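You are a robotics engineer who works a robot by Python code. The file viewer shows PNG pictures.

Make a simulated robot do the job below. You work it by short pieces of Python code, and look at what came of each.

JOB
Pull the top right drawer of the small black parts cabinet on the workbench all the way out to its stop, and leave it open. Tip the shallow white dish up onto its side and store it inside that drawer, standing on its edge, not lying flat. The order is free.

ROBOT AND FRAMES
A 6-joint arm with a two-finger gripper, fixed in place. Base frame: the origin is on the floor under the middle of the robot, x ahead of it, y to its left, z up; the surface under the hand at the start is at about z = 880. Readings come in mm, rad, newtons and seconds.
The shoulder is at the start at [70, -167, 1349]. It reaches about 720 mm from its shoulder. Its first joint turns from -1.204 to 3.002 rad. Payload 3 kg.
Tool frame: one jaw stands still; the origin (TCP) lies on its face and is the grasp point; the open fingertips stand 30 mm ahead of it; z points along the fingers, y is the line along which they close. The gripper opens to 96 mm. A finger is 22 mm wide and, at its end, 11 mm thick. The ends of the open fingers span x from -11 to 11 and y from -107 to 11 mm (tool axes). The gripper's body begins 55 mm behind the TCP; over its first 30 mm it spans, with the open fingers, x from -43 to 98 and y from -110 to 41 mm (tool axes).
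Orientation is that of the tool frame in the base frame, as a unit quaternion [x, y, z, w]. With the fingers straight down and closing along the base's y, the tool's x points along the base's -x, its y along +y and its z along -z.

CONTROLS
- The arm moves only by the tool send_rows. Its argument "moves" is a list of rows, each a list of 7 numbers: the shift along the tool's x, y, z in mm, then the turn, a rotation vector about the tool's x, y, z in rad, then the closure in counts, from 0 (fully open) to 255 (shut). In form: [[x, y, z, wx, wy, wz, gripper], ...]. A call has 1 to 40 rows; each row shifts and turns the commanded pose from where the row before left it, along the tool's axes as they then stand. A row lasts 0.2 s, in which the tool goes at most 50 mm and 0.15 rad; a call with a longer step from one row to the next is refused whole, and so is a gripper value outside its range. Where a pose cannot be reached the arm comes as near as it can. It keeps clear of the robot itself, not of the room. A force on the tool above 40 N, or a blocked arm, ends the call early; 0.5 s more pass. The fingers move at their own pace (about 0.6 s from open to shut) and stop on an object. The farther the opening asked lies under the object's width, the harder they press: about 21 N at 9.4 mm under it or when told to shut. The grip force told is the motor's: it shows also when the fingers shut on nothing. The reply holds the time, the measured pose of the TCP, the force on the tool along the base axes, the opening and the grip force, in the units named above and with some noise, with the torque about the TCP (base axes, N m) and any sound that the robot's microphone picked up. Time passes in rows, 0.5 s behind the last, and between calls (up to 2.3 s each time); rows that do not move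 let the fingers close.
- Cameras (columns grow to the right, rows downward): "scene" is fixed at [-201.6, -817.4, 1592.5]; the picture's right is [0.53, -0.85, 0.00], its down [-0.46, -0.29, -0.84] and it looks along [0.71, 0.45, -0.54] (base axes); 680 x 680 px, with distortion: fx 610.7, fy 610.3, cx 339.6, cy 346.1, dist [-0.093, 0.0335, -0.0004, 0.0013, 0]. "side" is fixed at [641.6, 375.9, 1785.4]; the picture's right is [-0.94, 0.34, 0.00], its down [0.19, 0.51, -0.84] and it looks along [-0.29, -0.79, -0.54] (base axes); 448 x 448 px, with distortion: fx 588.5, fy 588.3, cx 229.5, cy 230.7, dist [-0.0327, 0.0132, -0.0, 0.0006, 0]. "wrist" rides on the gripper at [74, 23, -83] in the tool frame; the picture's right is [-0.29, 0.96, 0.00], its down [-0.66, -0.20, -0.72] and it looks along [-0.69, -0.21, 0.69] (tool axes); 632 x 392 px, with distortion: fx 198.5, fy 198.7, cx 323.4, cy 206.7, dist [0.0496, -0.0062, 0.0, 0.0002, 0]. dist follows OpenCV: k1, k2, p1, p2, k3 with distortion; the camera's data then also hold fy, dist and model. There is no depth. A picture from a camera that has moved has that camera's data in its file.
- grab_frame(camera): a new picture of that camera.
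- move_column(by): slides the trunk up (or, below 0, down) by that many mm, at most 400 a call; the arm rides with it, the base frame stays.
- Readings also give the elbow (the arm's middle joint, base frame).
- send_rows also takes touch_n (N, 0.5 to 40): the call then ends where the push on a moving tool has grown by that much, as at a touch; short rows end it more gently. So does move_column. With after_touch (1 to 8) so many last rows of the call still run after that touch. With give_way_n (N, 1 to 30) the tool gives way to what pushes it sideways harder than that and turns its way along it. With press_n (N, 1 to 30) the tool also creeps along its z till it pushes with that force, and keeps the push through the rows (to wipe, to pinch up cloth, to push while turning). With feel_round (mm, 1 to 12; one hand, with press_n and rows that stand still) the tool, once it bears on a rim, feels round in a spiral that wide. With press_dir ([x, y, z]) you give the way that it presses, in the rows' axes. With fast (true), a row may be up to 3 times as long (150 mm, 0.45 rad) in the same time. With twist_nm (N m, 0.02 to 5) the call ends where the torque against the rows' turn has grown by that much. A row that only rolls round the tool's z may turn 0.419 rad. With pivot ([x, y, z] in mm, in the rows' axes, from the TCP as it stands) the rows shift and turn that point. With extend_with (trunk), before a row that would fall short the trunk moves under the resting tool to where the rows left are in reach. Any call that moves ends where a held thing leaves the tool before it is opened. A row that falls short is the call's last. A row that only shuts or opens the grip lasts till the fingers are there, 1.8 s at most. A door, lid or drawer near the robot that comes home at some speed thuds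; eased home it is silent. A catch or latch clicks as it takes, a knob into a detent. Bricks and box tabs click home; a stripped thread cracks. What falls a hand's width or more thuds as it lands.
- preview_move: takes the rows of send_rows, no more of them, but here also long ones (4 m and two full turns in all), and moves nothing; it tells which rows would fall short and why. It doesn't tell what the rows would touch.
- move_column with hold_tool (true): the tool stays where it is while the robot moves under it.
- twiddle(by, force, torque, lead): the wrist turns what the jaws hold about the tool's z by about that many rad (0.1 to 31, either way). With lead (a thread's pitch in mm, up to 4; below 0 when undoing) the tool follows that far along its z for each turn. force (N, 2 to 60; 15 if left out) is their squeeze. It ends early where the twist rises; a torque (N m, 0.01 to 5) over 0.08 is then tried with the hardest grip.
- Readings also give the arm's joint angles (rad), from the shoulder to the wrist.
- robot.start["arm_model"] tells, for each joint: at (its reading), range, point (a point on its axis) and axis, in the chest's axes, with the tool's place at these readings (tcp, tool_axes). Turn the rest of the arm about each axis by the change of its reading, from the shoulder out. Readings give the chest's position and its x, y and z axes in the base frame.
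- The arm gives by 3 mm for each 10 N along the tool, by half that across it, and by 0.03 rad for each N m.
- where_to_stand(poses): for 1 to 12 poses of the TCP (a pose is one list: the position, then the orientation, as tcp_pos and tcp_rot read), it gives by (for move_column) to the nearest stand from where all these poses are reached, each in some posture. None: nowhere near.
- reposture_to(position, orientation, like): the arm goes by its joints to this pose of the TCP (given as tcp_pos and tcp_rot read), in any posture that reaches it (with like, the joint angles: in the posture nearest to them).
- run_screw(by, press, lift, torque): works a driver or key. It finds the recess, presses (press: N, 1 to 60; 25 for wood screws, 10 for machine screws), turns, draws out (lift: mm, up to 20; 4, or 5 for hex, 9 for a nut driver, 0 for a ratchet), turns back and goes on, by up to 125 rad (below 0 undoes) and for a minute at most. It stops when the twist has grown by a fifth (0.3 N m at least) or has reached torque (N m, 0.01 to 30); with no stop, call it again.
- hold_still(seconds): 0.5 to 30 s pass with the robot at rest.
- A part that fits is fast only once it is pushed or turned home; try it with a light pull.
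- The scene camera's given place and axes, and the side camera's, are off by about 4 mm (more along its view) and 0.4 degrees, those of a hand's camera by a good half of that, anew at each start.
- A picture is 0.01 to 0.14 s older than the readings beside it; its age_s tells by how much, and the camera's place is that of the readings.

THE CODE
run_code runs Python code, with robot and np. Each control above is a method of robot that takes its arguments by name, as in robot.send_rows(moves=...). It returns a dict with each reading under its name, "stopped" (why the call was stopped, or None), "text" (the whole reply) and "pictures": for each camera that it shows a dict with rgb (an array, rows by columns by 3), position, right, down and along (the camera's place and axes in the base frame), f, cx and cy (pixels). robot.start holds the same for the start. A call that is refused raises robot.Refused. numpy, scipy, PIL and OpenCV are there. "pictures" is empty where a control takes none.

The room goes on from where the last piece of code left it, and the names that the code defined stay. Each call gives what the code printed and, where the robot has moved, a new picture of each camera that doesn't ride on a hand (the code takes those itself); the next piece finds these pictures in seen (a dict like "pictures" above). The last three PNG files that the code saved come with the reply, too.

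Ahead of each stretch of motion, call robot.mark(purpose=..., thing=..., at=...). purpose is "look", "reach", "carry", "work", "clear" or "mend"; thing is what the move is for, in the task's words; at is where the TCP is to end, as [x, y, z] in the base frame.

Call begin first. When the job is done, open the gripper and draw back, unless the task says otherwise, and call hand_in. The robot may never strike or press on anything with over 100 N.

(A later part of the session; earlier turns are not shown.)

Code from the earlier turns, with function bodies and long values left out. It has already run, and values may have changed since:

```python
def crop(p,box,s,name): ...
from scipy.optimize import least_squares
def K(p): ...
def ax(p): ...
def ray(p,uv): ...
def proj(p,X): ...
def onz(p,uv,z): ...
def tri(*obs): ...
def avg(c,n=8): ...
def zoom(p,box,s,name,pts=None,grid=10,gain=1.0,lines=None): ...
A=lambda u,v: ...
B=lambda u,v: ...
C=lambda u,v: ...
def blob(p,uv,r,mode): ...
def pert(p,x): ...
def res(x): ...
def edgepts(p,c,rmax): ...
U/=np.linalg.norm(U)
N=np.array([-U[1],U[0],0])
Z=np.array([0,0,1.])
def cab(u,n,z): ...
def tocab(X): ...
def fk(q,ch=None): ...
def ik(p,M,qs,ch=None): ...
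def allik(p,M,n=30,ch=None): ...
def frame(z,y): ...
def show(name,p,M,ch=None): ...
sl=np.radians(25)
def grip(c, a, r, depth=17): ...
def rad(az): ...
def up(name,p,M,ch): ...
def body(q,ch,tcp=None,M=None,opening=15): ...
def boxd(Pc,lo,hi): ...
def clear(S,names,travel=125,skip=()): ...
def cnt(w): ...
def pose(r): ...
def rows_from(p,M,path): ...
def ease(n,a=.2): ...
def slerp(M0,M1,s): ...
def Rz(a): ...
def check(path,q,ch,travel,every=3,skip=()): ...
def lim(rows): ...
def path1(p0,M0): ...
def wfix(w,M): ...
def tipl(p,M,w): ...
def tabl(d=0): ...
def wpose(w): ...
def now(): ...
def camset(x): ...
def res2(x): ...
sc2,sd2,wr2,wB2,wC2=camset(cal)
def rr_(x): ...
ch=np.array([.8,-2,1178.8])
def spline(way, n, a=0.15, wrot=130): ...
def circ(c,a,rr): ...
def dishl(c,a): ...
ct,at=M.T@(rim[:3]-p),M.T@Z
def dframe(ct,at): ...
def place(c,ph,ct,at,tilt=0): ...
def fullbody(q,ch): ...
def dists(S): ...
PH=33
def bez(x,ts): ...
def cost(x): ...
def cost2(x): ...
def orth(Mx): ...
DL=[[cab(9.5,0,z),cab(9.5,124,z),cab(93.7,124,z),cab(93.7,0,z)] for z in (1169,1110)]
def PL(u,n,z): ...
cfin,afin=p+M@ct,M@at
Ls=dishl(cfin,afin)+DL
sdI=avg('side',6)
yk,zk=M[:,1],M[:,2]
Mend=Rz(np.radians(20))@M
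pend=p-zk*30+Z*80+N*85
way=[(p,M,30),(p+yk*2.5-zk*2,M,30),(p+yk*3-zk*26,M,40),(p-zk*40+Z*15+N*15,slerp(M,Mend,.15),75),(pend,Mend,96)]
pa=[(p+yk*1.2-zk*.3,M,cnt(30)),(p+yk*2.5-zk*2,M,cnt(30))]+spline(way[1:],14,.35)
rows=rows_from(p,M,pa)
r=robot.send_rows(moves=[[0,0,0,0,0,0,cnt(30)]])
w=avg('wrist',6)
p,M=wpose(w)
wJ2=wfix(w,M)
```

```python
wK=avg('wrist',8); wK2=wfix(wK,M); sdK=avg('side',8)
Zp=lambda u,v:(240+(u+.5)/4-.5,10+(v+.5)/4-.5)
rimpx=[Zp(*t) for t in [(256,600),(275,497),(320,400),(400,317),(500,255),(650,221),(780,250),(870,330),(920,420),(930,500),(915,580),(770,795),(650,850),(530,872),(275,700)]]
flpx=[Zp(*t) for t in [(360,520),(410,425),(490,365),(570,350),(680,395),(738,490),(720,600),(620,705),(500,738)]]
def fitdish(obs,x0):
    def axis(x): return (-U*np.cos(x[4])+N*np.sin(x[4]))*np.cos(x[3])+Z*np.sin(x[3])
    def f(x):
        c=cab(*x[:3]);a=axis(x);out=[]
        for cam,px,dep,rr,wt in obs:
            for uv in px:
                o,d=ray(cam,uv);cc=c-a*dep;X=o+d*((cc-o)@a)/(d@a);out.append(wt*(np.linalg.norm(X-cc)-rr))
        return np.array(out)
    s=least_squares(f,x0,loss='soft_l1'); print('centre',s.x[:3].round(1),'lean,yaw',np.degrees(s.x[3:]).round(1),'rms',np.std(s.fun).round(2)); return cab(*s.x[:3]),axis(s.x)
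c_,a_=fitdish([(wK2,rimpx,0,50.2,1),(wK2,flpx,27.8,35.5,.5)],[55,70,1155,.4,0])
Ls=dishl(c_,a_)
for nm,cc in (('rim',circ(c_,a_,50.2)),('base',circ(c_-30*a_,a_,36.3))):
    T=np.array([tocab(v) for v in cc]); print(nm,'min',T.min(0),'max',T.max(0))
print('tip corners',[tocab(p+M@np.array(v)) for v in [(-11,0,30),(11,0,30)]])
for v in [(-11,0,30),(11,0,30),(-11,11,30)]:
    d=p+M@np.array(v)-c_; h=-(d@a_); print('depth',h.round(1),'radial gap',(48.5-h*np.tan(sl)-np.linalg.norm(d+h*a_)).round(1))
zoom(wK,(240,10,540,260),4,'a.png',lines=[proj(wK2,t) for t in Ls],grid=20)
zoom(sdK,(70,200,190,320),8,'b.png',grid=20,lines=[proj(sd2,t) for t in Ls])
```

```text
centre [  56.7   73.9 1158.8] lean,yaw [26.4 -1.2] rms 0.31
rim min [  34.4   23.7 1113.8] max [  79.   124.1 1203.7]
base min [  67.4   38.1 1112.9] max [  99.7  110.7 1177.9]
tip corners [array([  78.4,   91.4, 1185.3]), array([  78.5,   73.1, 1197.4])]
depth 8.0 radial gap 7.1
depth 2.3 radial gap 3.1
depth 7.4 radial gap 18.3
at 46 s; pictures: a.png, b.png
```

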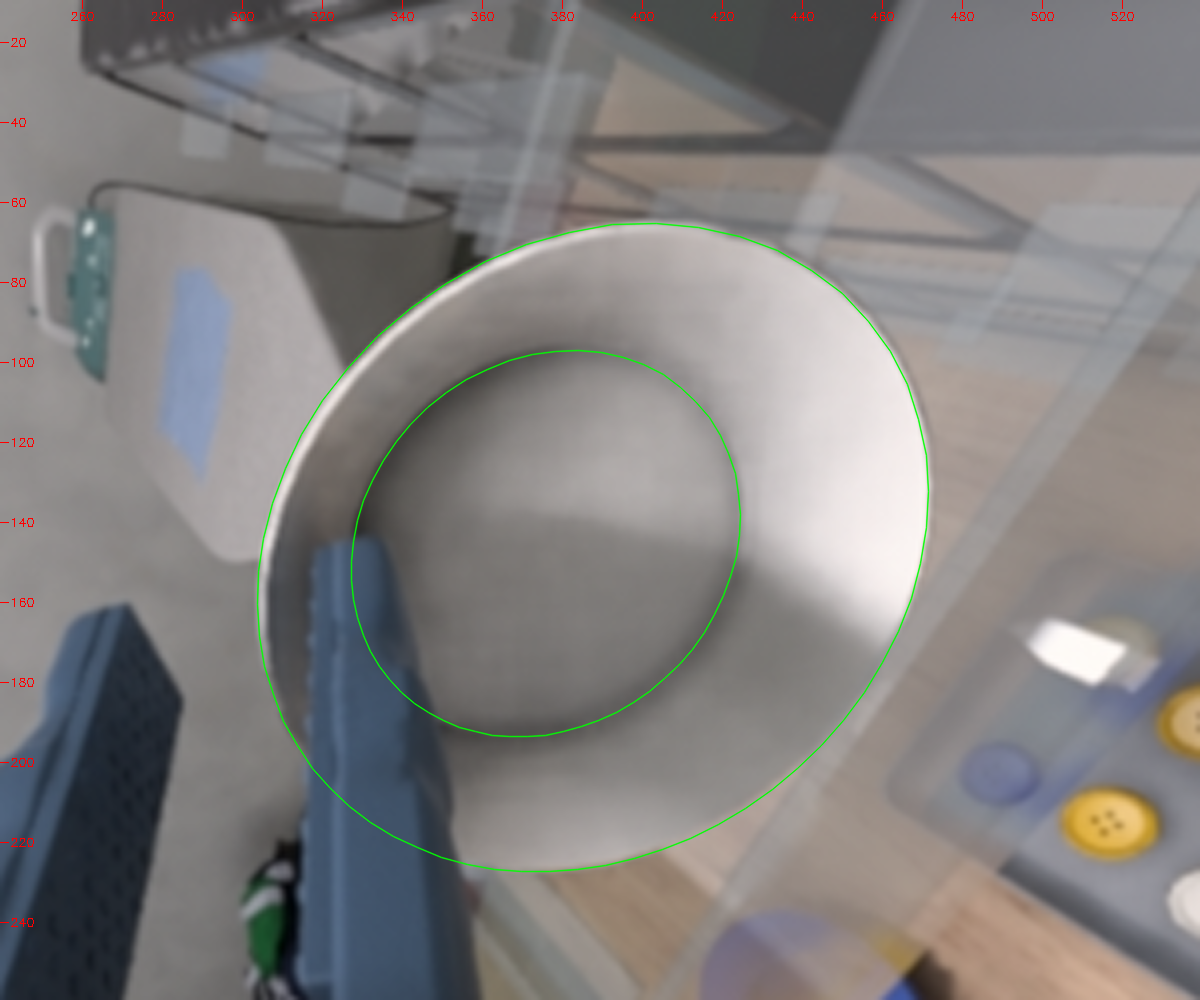

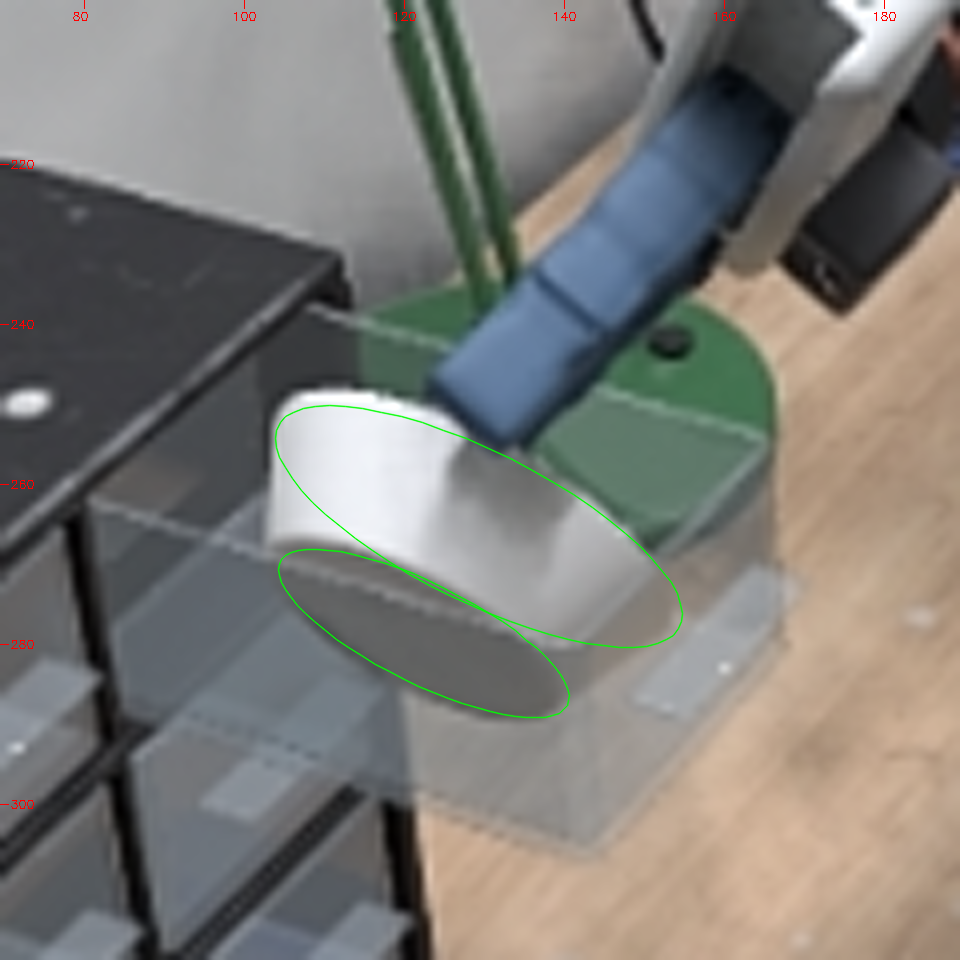

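```python
r=robot.send_rows(moves=rows); print(r['text'])
wL=avg('wrist',8); p,M=wpose(wL); wL2=wfix(wL,M); sdL=avg('side',8); scL=avg('scene',6)
zoom(wL,(316,0,632,230),4,'a.png',lines=[proj(wL2,t) for t in Ls+DL],grid=20)
zoom(sdL,(70,200,190,320),8,'b.png',grid=20,lines=[proj(sd2,t) for t in Ls])
```

```text
t: 50.1
tcp_pos: [414.0, -434.4, 1293.9]
tcp_rot: [0.821, -0.025, 0.35, -0.45]
wrist_force: [0.1, 0.7, -0.8]
torque: [0.0, 0.02, 0.01]
grip_width: 94.3
grip_force: 0.0
joint angles: [-0.059, 1.899, 0.0, 0.909, -0.066, 1.566, -0.469]
elbow: [102.3, -413.9, 1262.9]
joints allow a turn about the tool's z of: [3.491, -2.443]
trunk travel left (down, up): [-756.0, 184.0]
chest position: [-1.1, -4.1, 1179.4]
chest axes: [[1.0, 0.0, -0.0002], [0.0, 1.0, 0.003], [0.0002, -0.003, 1.0]]
at 50 s; pictures: scene, side, a.png, b.png
```

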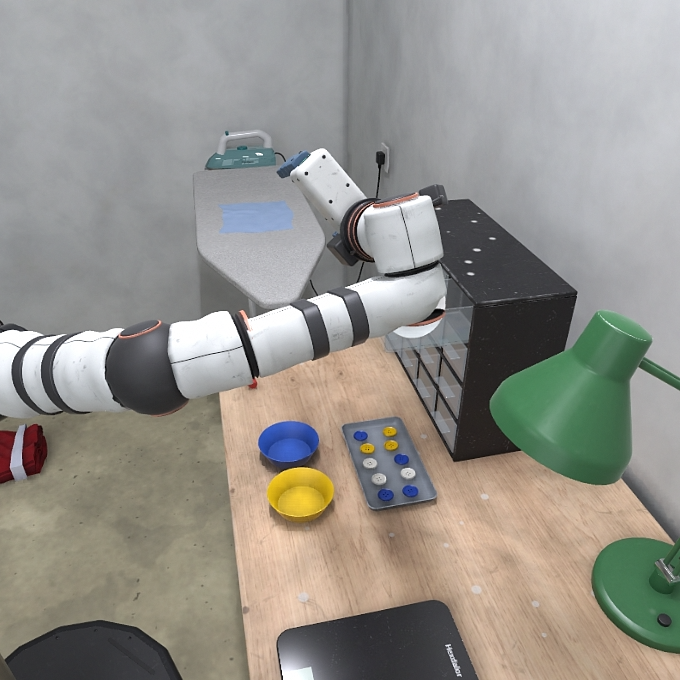

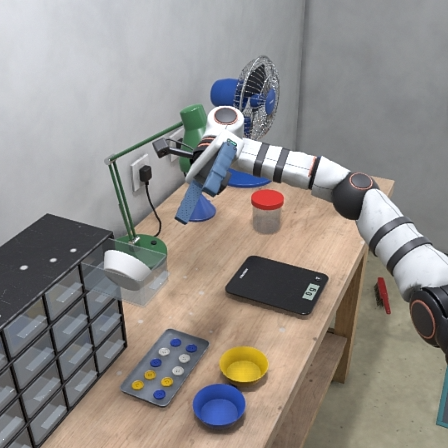

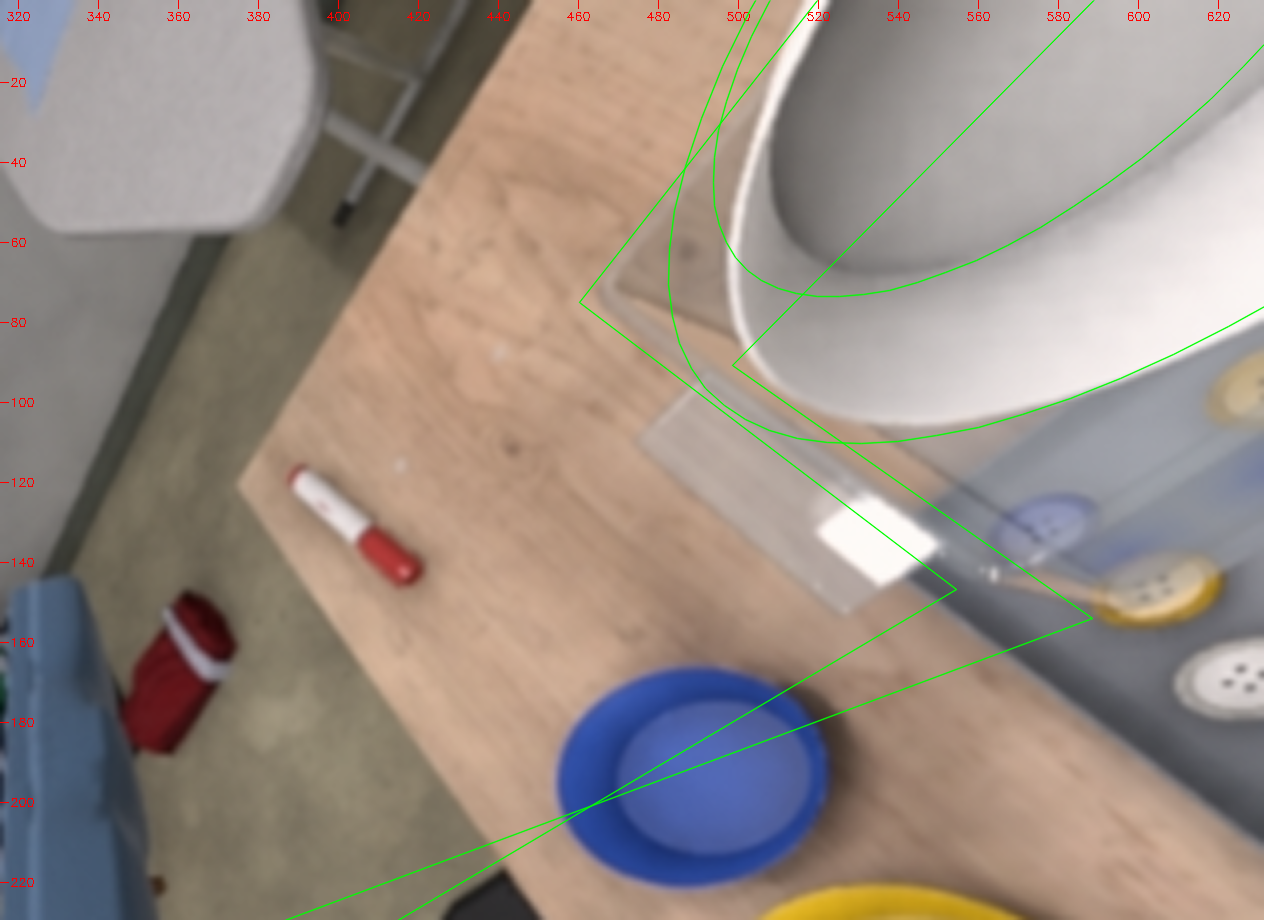

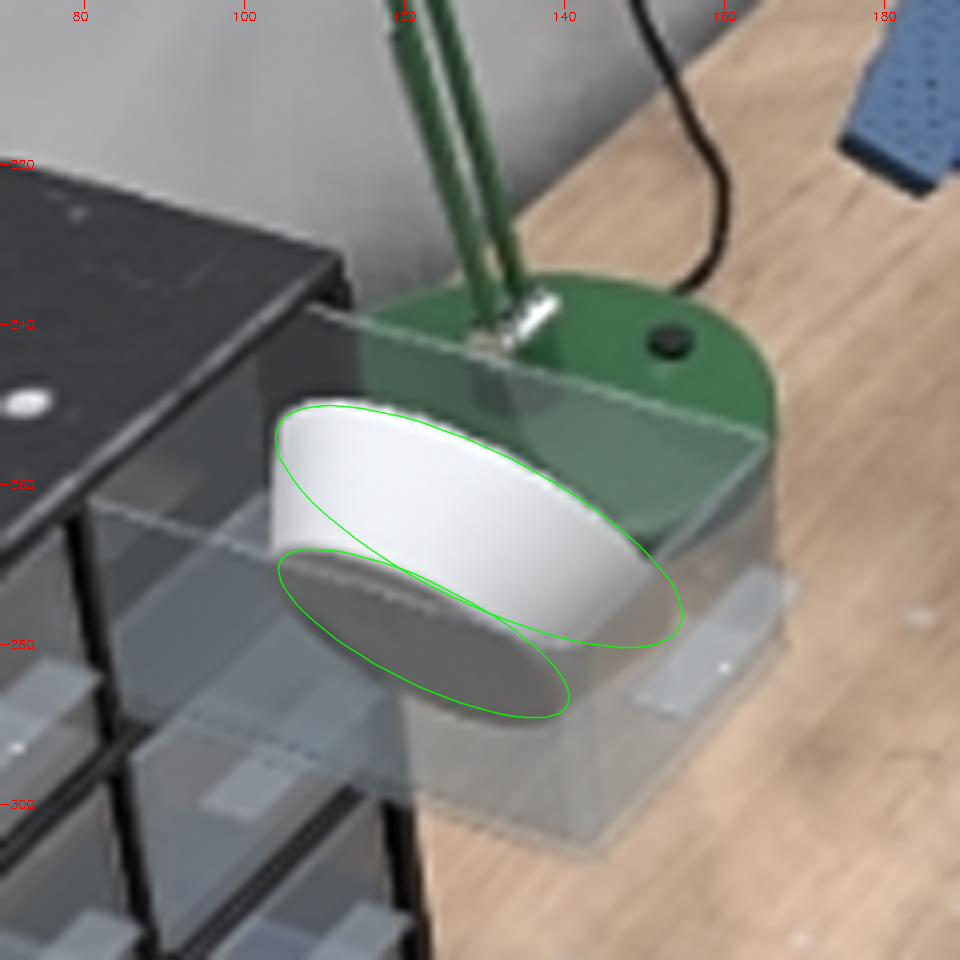

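```python
wL=avg('wrist',8); p,M=wpose(wL); wL2=wfix(wL,M); sdL=avg('side',8); scL=avg('scene',6)
Zw=lambda u,v:(316+(u+.5)/4-.5,(v+.5)/4-.5); Zs=lambda u,v:(70+(u+.5)/8-.5,200+(v+.5)/8-.5)
c_,a_=fitdish([(wL2,[Zw(*t) for t in [(795,5),(752,120),(727,260),(745,350),(820,410),(930,425),(1080,395),(1250,325)]],0,50.2,.5),
 (sd2,[Zs(*t) for t in [(280,425),(340,402),(420,414),(500,447),(580,492),(645,550)]],0,50.2,1),
 (sd2,[Zs(*t) for t in [(273,565),(295,615),(360,668),(440,708),(520,725),(565,700),(310,548),(400,567),(480,610)]],30,36,1)],[55,72,1155,.44,0])
Ls=dishl(c_,a_)
zoom(wL,(316,0,632,230),4,'a.png',lines=[proj(wL2,t) for t in Ls+[d_[1:] for d_ in DL]],grid=20)
zoom(sdL,(70,225,180,315),11,'b.png',gain=1.3,lines=[proj(sd2,t) for t in [circ(c_,a_,50.2),circ(c_-30*a_,a_,36)]])
zoom(scL,(355,265,485,365),9,'c.png',lines=[proj(sc2,t) for t in Ls])
```

```text
centre [  53.1   70.8 1155.9] lean,yaw [24.5 -1.4] rms 0.63
at 50 s; pictures: a.png, b.png, c.png
```

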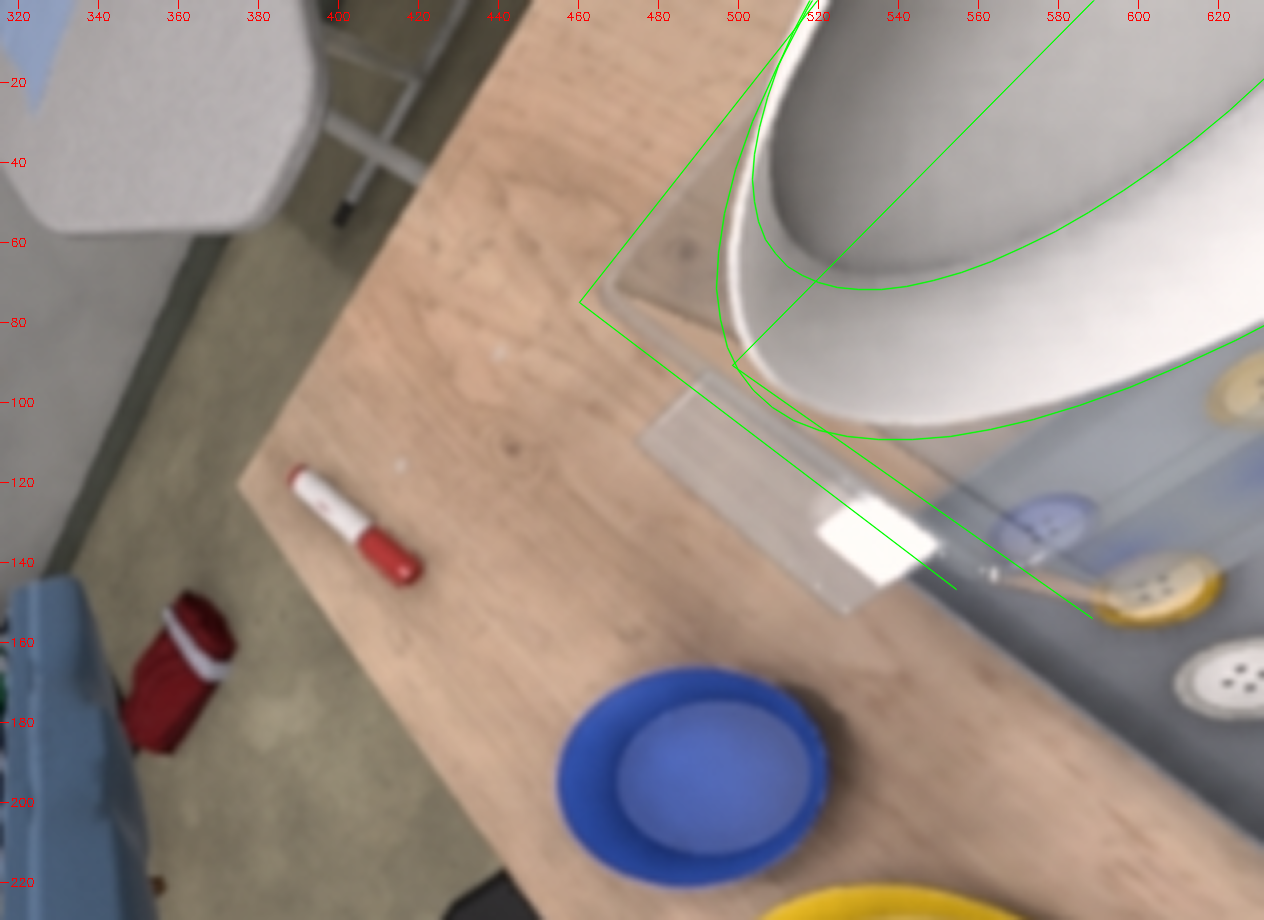

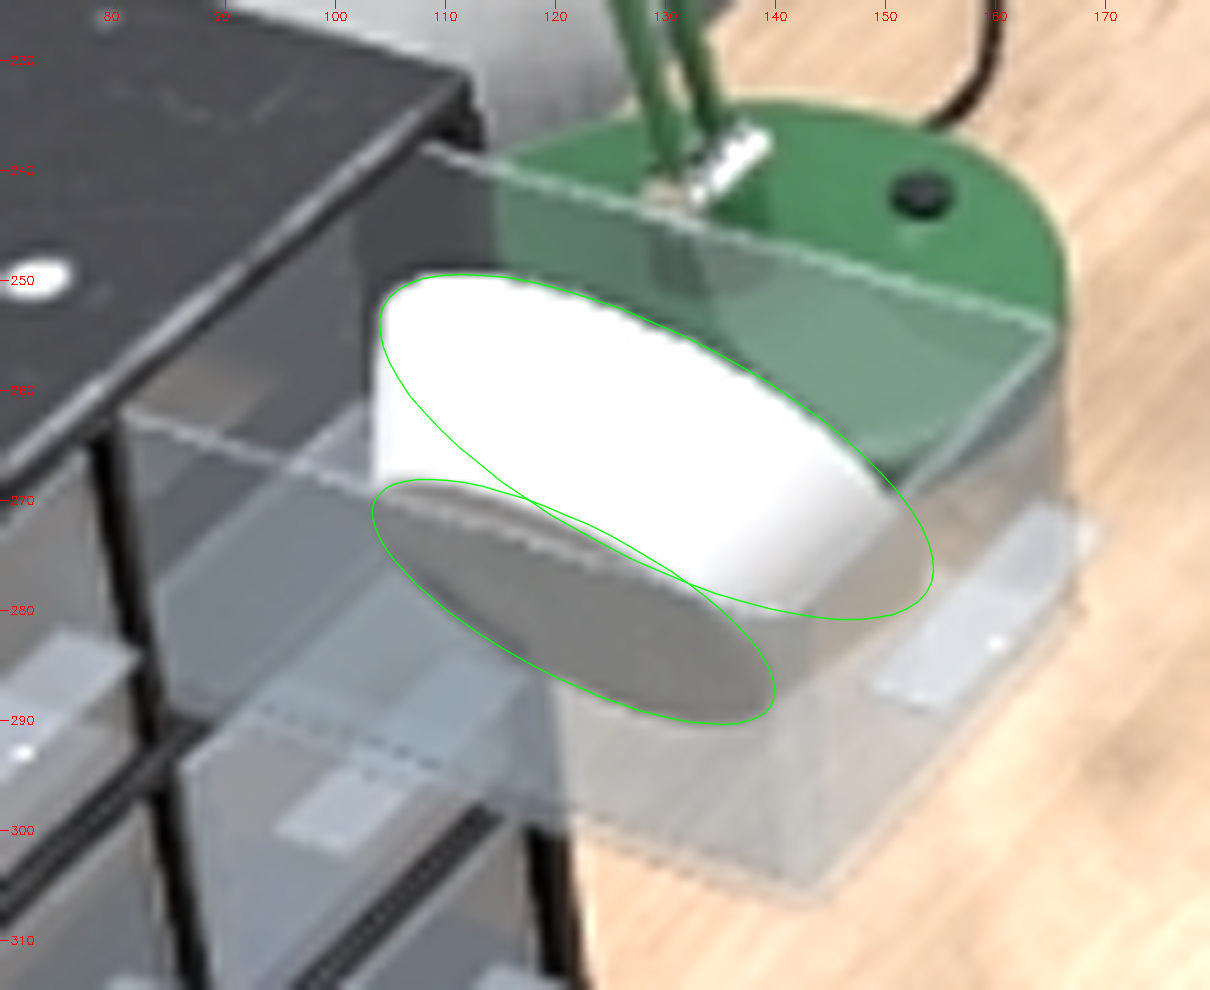

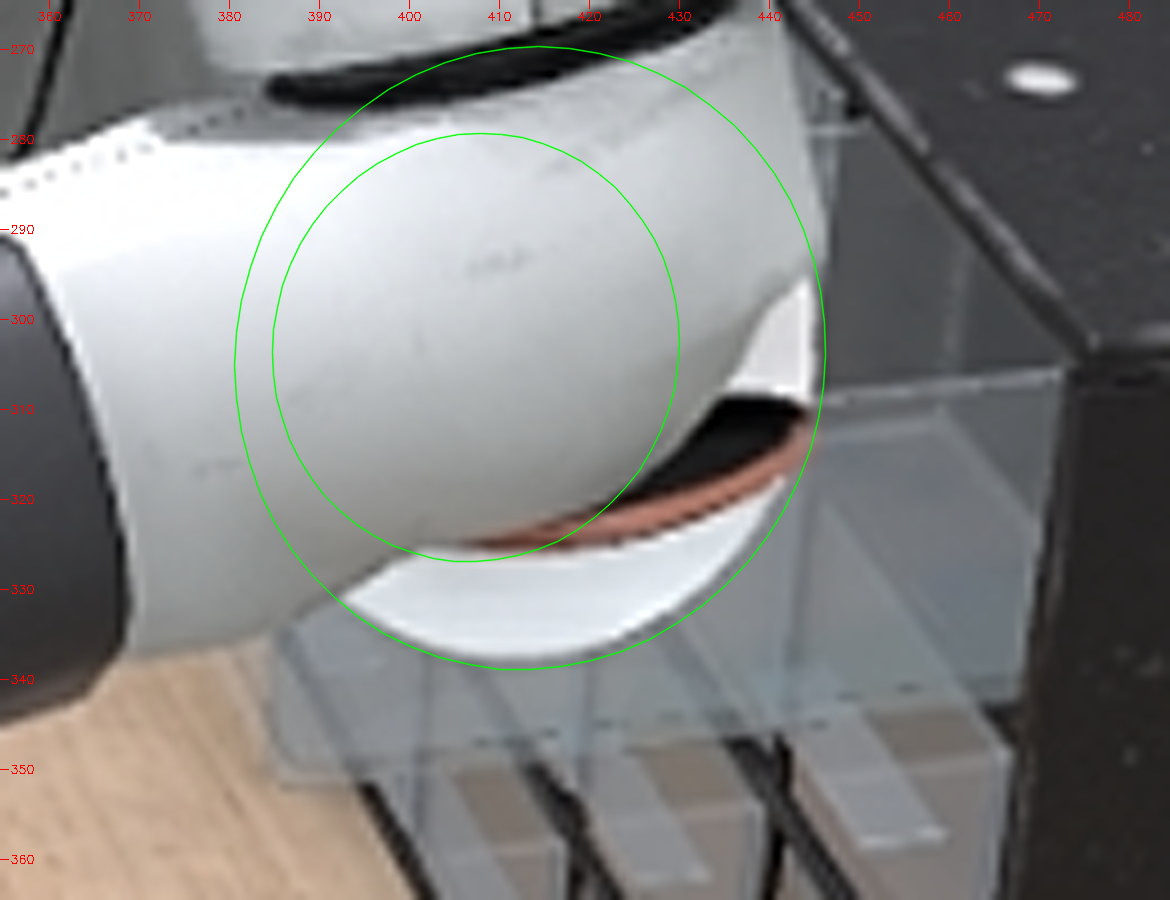

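```python
PH2=27; th0=np.radians(24.5)
pg,MG=place(cab(54,72,1155.5),PH2,ct,at,th0); yg,zg=MG[:,1],MG[:,2]
preg=pg-zg*30+yg*3
way=[(p,M,94),((p+preg)/2+Z*12-U*6,slerp(M,MG,.55),40),(preg,MG,18)]
pa=spline(way,10,.3); rows=rows_from(p,M,pa); print(lim(rows))
q=check(pa+[(pg,MG,cnt(18))],np.array(r['joint angles']),ch,125,2)
print([tocab(pg+MG@np.array(v)) for v in [(-11,-29,30),(-11,-6,30),(-11,11,30),(-43,41,-55)]])
def lean(th,n,gap,lift):
    cz=1109.4+50*np.cos(th)+lift; return cab(93.1-(30+gap+(1169-cz)*np.sin(th))/np.cos(th),n,cz)
pb=[(*place(lean(np.radians(t),63,2,3),PH2,ct,at,np.radians(t)),255) for t in (20,12,5)]
q=check(pb,q,ch,125,1)
print(robot.preview_move(moves=rows_from(p,M,pa+[(pg,MG,cnt(18))]+pb))['text'])
```

```text
(10, np.float64(17.0), np.float64(0.095))
0 [-0.12  1.92  0.    0.86 -0.03  1.59 -0.49] 0.0 {'cab': (174, 'cam'), 'tabs': (248, 'fixed'), 'drawer': (106, 'fixed'), 'lamp': (71, 'wrist'), 'table': (240, 'upper')}
2 [-0.19  1.98  0.    0.8  -0.06  1.56 -0.46] 0.0 {'cab': (167, 'fixed'), 'tabs': (228, 'fixed'), 'drawer': (90, 'fixed'), 'lamp': (77, 'wrist'), 'table': (240, 'upper')}
4 [-0.3   2.04  0.    0.73 -0.1   1.51 -0.42] 0.0 {'cab': (136, 'fixed'), 'tabs': (198, 'fixed'), 'drawer': (66, 'fixed'), 'lamp': (86, 'wrist'), 'table': (240, 'upper')}
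6 [-0.41  2.09  0.    0.7  -0.12  1.44 -0.38] 0.0 {'cab': (104, 'fixed'), 'tabs': (165, 'fixed'), 'drawer': (40, 'fixed'), 'lamp': (94, 'wrist'), 'table': (240, 'upper')}
8 [-0.48  2.12  0.    0.68 -0.12  1.38 -0.36] 0.0 {'cab': (84, 'fixed'), 'tabs': (140, 'fixed'), 'drawer': (20, 'fixed'), 'lamp': (98, 'wrist'), 'table': (240, 'upper')}
10 [-0.54  2.13  0.    0.75 -0.08  1.28 -0.36] 0.0 {'cab': (75, 'fixed'), 'tabs': (118, 'fixed'), 'drawer': (-1, 'fixed'), 'lamp': (108, 'wrist'), 'table': (240, 'upper')}
[array([ 101. ,  111.2, 1191.4]), array([  84.5,  101.5, 1178.6]), array([  72.3,   94.4, 1169.2]), array([ -12.2,  126.6, 1200.2])]
0 [-0.61  2.13  0.    0.68  0.06  1.31 -0.41] 0.0 {'cab': (66, 'fixed'), 'tabs': (118, 'fixed'), 'drawer': (3, 'fixed'), 'lamp': (95, 'wrist'), 'table': (240, 'upper')}
1 [-0.57  2.06  0.    0.75  0.13  1.26 -0.46] 0.0 {'cab': (67, 'fixed'), 'tabs': (121, 'fixed'), 'drawer': (7, 'fixed'), 'lamp': (79, 'wrist'), 'table': (240, 'upper')}
2 [-0.53  2.    0.    0.81  0.2   1.23 -0.51] 0.0 {'cab': (67, 'fixed'), 'tabs': (123, 'fixed'), 'drawer': (9, 'fixed'), 'lamp': (70, 'wrist'), 'table': (240, 'upper')}
every row is in reach
at 50 s; pictures: scene, side
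```

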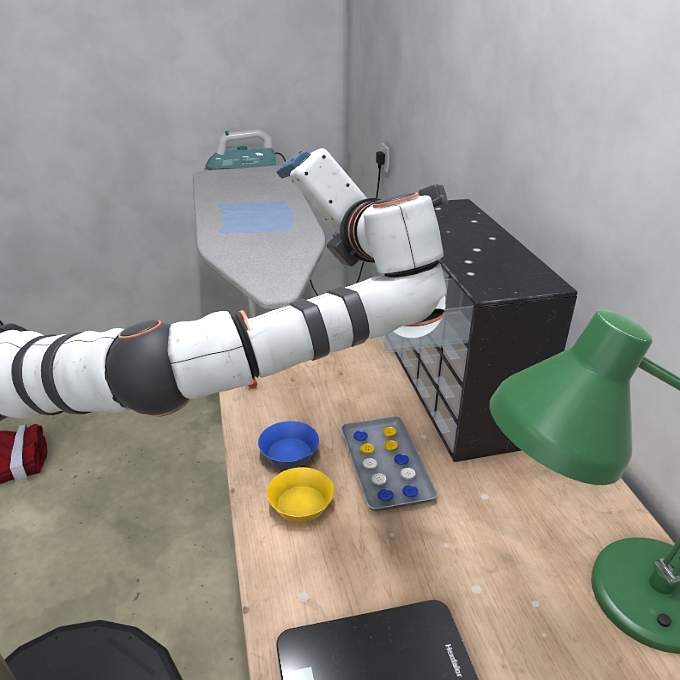

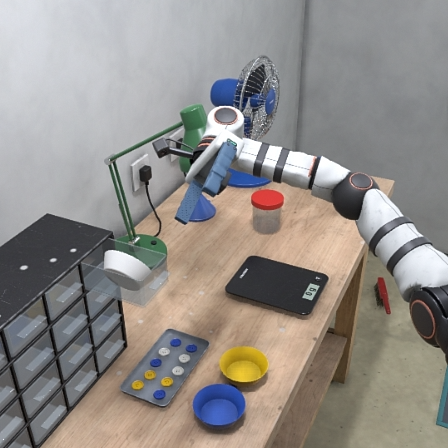

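```python
robot.mark(purpose='mend',thing='shallow white dish',at=[float(v) for v in pg.round()])
r=robot.send_rows(moves=rows); print(r['text'])
w=avg('wrist',8); p,M=wpose(w); wM=w; wM2=wfix(w,M); print(M.T@(p-preg))
Ls=dishl(pg+MG@ct,MG@at)
zoom(w,(240,10,540,260),4,'a.png',lines=[proj(wM2,t) for t in Ls+DL],grid=20)
```

```text
t: 52.6
tcp_pos: [484.8, -481.1, 1221.7]
tcp_rot: [0.906, -0.195, 0.285, -0.244]
wrist_force: [0.6, 0.2, 0.2]
torque: [-0.03, 0.03, 0.01]
grip_width: 19.4
grip_force: 0.1
joint angles: [-0.464, 2.122, 0.0, 0.716, -0.147, 1.358, -0.337]
elbow: [153.6, -390.9, 1289.1]
joints allow a turn about the tool's z of: [3.316, -2.618]
trunk travel left (down, up): [-756.0, 184.0]
chest position: [-0.8, -4.0, 1179.4]
chest axes: [[1.0, 0.0, -0.0004], [0.0, 1.0, 0.0028], [0.0004, -0.0028, 1.0]]
[ 0.6722 -1.6164 -0.0088]
at 53 s; pictures: scene, side, a.png
```

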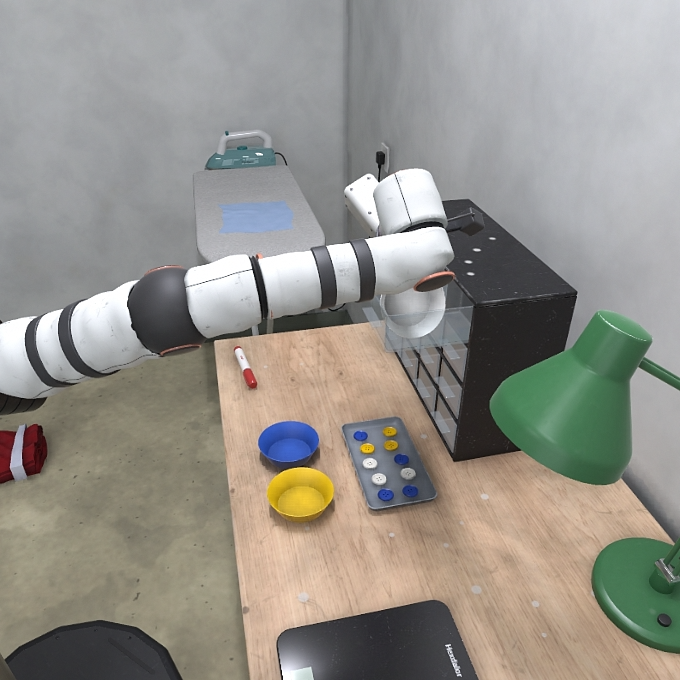

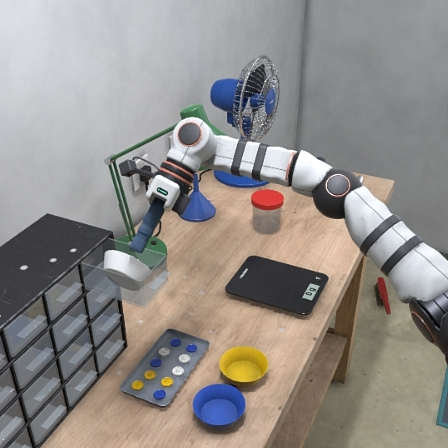

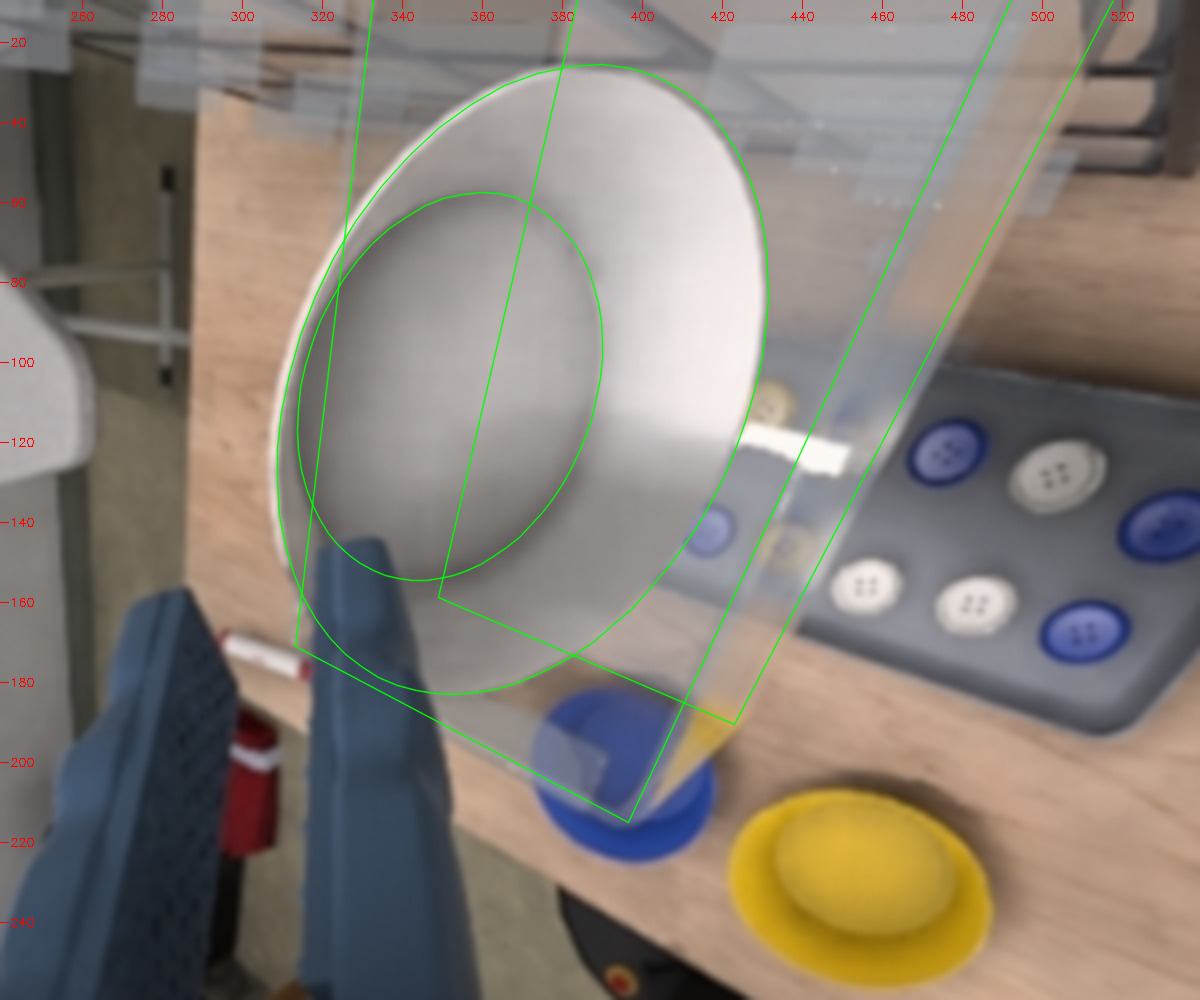

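```python
g=cnt(19); ps=(p+preg)/2
pa=[(pg-zg*25+yg*2,MG,g),(pg-zg*16+yg*2,MG,g),(pg-zg*8+yg*1.7,MG,g),(pg-zg*2+yg*1,MG,g),(pg,MG,g)]
r=robot.send_rows(moves=rows_from(ps,M,pa)); p,M=now(); e=M.T@(p-pg); print(e,r['wrist_force'])
r=robot.send_rows(moves=[[0,float(np.clip(-1.3-e[1],-3,1)),0,0,0,0,g],[0,0,0,0,0,0,255],[0,0,0,0,0,0,255]]); print(r['text'])
w=avg('wrist',8); p,M=wpose(w); wN=w; wN2=wfix(w,M); print(M.T@(p-pg))
zoom(w,(240,10,540,260),4,'a.png',lines=[proj(wN2,t) for t in dishl(p+M@ct,M@at)],grid=20)
```

```text
[-1.0677  1.5997  0.4876] [-0.2, 0.1, 0.0]
t: 55.5
tcp_pos: [500.7, -467.2, 1203.3]
tcp_rot: [0.906, -0.196, 0.285, -0.244]
wrist_force: [-0.8, -1.7, -0.1]
mean force: [-1.24, -0.95, 0.33]
torque: [-0.03, 0.06, -0.08]
grip_width: 2.6
grip_force: 16.8
joint angles: [-0.496, 2.131, 0.0, 0.798, -0.122, 1.258, -0.332]
elbow: [161.9, -390.5, 1292.0]
joints allow a turn about the tool's z of: [3.316, -2.618]
trunk travel left (down, up): [-756.0, 184.0]
chest position: [0.5, -2.6, 1179.1]
chest axes: [[1.0, 0.0, -0.0001], [0.0, 1.0, 0.0031], [0.0001, -0.0031, 1.0]]
[-1.5654 -2.2374 -0.0105]
at 56 s; pictures: scene, side, a.png
```

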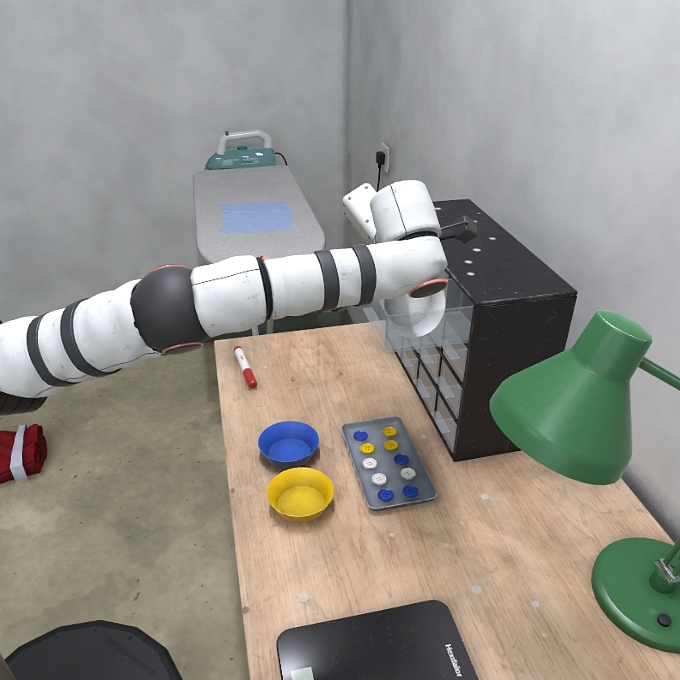

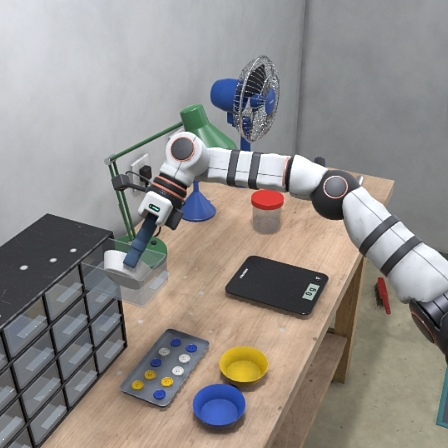

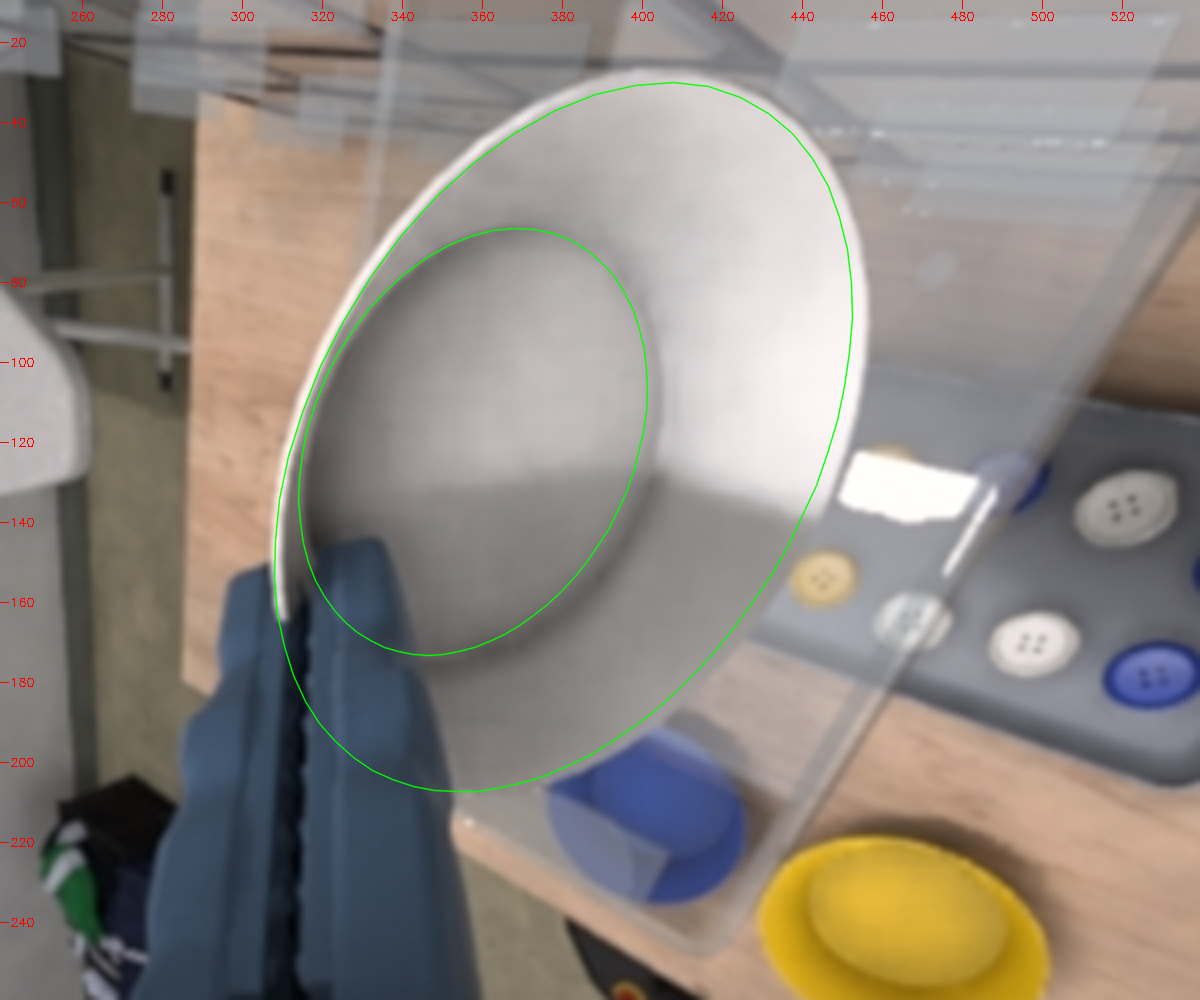

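```python
from scipy.ndimage import map_coordinates
def autorim(w,cam,c,a,rng=6):
    g_=w['rgb'].astype(float).mean(2); P_=proj(cam,circ(c,a,50.2))[:-1]; cen=P_.mean(0); out=[]
    for i,uv in enumerate(P_):
        if uv[1]>140 and uv[0]<360: continue
        t=P_[(i+1)%len(P_)]-P_[i-1]; n_=np.array([t[1],-t[0]]); n_/=np.linalg.norm(n_); n_*=np.sign(n_@(uv-cen))
        d=np.arange(-rng,rng,.1); s_=map_coordinates(g_,[uv[1]+d*n_[1],uv[0]+d*n_[0]],order=3); gr=s_[10:]-s_[:-10]; k=gr.argmin()
        if gr[k]<-8: out.append(uv+d[k+5]*n_)
    return out
px=autorim(wN,wN2,p+M@ct,M@at)+[Zp(740,635),Zp(680,702),Zp(620,750),Zp(560,778)]
c_,a_=fitdish([(wN2,px,0,50.2,1),(wN2,[Zp(661,400),Zp(620,275),Zp(520,225),Zp(400,285),Zp(630,520),Zp(560,612),Zp(470,660)],27.8,35.5,.7)],[55,72,1155,.44,0])
ct2,at2=M.T@(c_-p),M.T@a_; print(ct,ct2,at,at2)
th1=np.degrees(np.arcsin(a_[2]))
pa=[(p+Z*2-U*1-N*1,M,255)]
for s_ in ease(7,.3):
    t=np.radians(th1+(5-th1)*s_); pa.append((*place(lean(t,70-7*s_,3,4),PH2,ct2,at2,t),255))
rows=rows_from(p,M,pa); print(np.array(rows).round(2))
zoom(w,(240,10,540,260),4,'a.png',lines=[proj(wN2,t) for t in dishl(c_,a_)],pts=px,grid=20)
```

```text
centre [  54.2   73.3 1156.8] lean,yaw [27.  -1.9] rms 0.39
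[-0.4594 41.1479 31.9439] [ 0.5354 41.9476 30.9966] [-0.0027  0.4237 -0.9058] [ 0.0465  0.4017 -0.9146]
[[  1.54   0.03  -1.91   0.     0.     0.   255.  ]
 [  2.35   2.82  -0.6    0.     0.02   0.03 255.  ]
 [  1.52  -0.2   -1.21   0.05   0.02   0.01 255.  ]
 [  1.87   0.37  -1.79   0.07   0.03   0.02 255.  ]
 [  1.61   1.    -1.88   0.07   0.03   0.02 255.  ]
 [  1.4    1.54  -1.96   0.07   0.03   0.02 255.  ]
 [  0.89   1.37  -1.46   0.05   0.02   0.01 255.  ]
 [  0.28   0.5   -0.5    0.02   0.01   0.   255.  ]]
at 56 s; pictures: a.png
```

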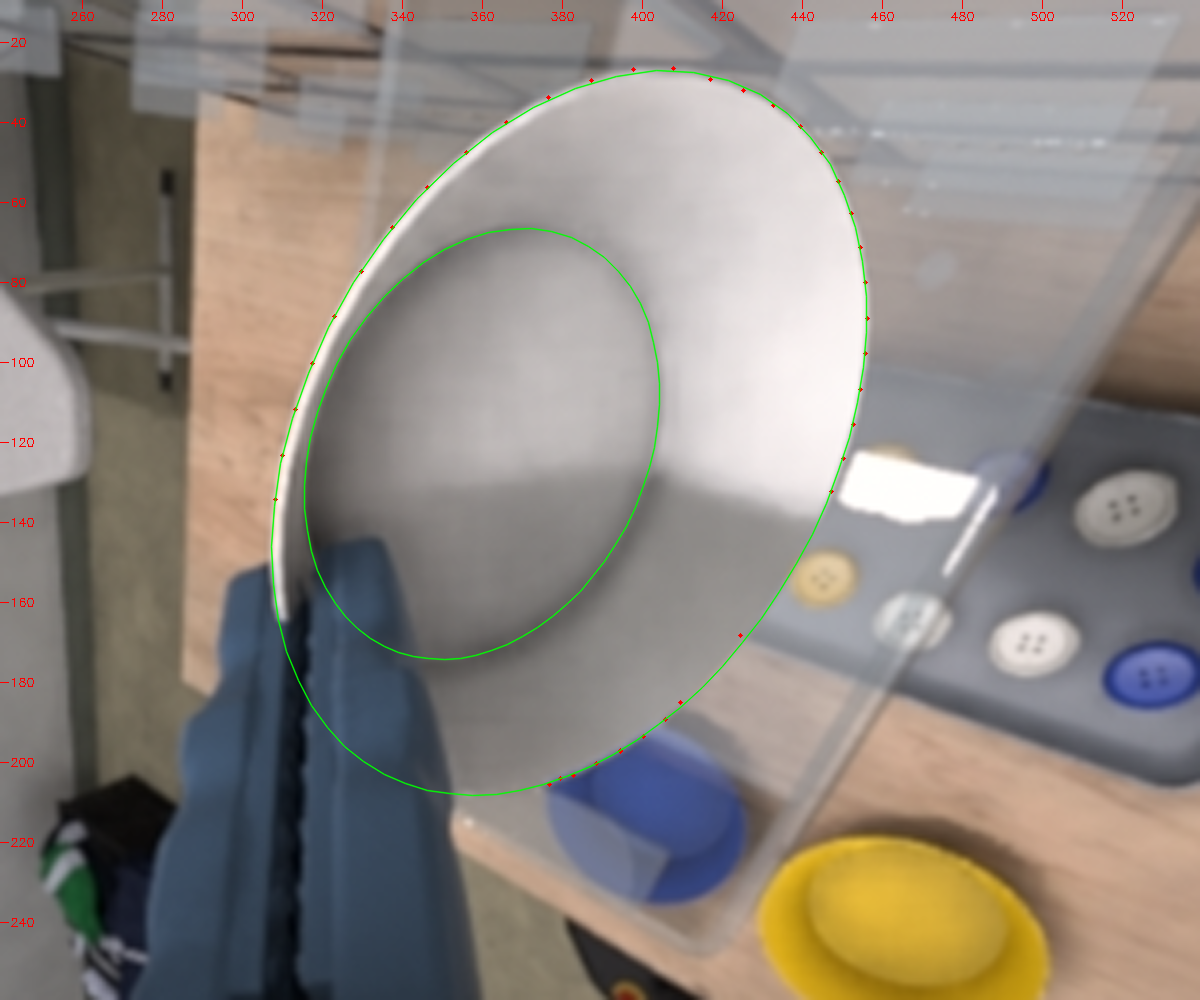

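```python
robot.mark(purpose='mend',thing='shallow white dish',at=[float(v) for v in place(lean(np.radians(5),63,0,0),PH2,ct2,at2,np.radians(5))[0].round()])
r=robot.send_rows(moves=rows); print(r['text'])
w=avg('wrist',8); p,M=wpose(w); wO2=wfix(w,M); sdO=avg('side',6); scO=avg('scene',4)
c_,a_=p+M@ct2,M@at2; print(tocab(c_),np.degrees(a_@np.array([N,Z]).T))
zoom(w,(240,10,540,260),4,'a.png',lines=[proj(wO2,t) for t in dishl(c_,a_)],grid=20)
zoom(sdO,(70,225,180,315),11,'b.png',lines=[proj(sd2,t) for t in [circ(c_,a_,50.2),circ(c_-30*a_,a_,36)]])
```

```text
t: 57.4
tcp_pos: [500.7, -483.0, 1210.6]
tcp_rot: [0.816, -0.211, 0.375, -0.386]
wrist_force: [-0.3, 0.5, 0.5]
torque: [-0.02, 0.02, 0.02]
grip_width: 2.6
grip_force: 17.9
joint angles: [-0.452, 1.958, 0.0, 0.88, 0.155, 1.169, -0.468]
elbow: [138.2, -411.4, 1254.6]
joints allow a turn about the tool's z of: [3.491, -2.443]
trunk travel left (down, up): [-756.0, 184.0]
chest position: [0.9, -2.6, 1179.1]
chest axes: [[1.0, 0.0, -0.0004], [0.0, 1.0, 0.0031], [0.0004, -0.0031, 1.0]]
[  59.6   61.1 1162.9] [-0.5068  5.0557]
at 57 s; pictures: scene, side, a.png, b.png
```

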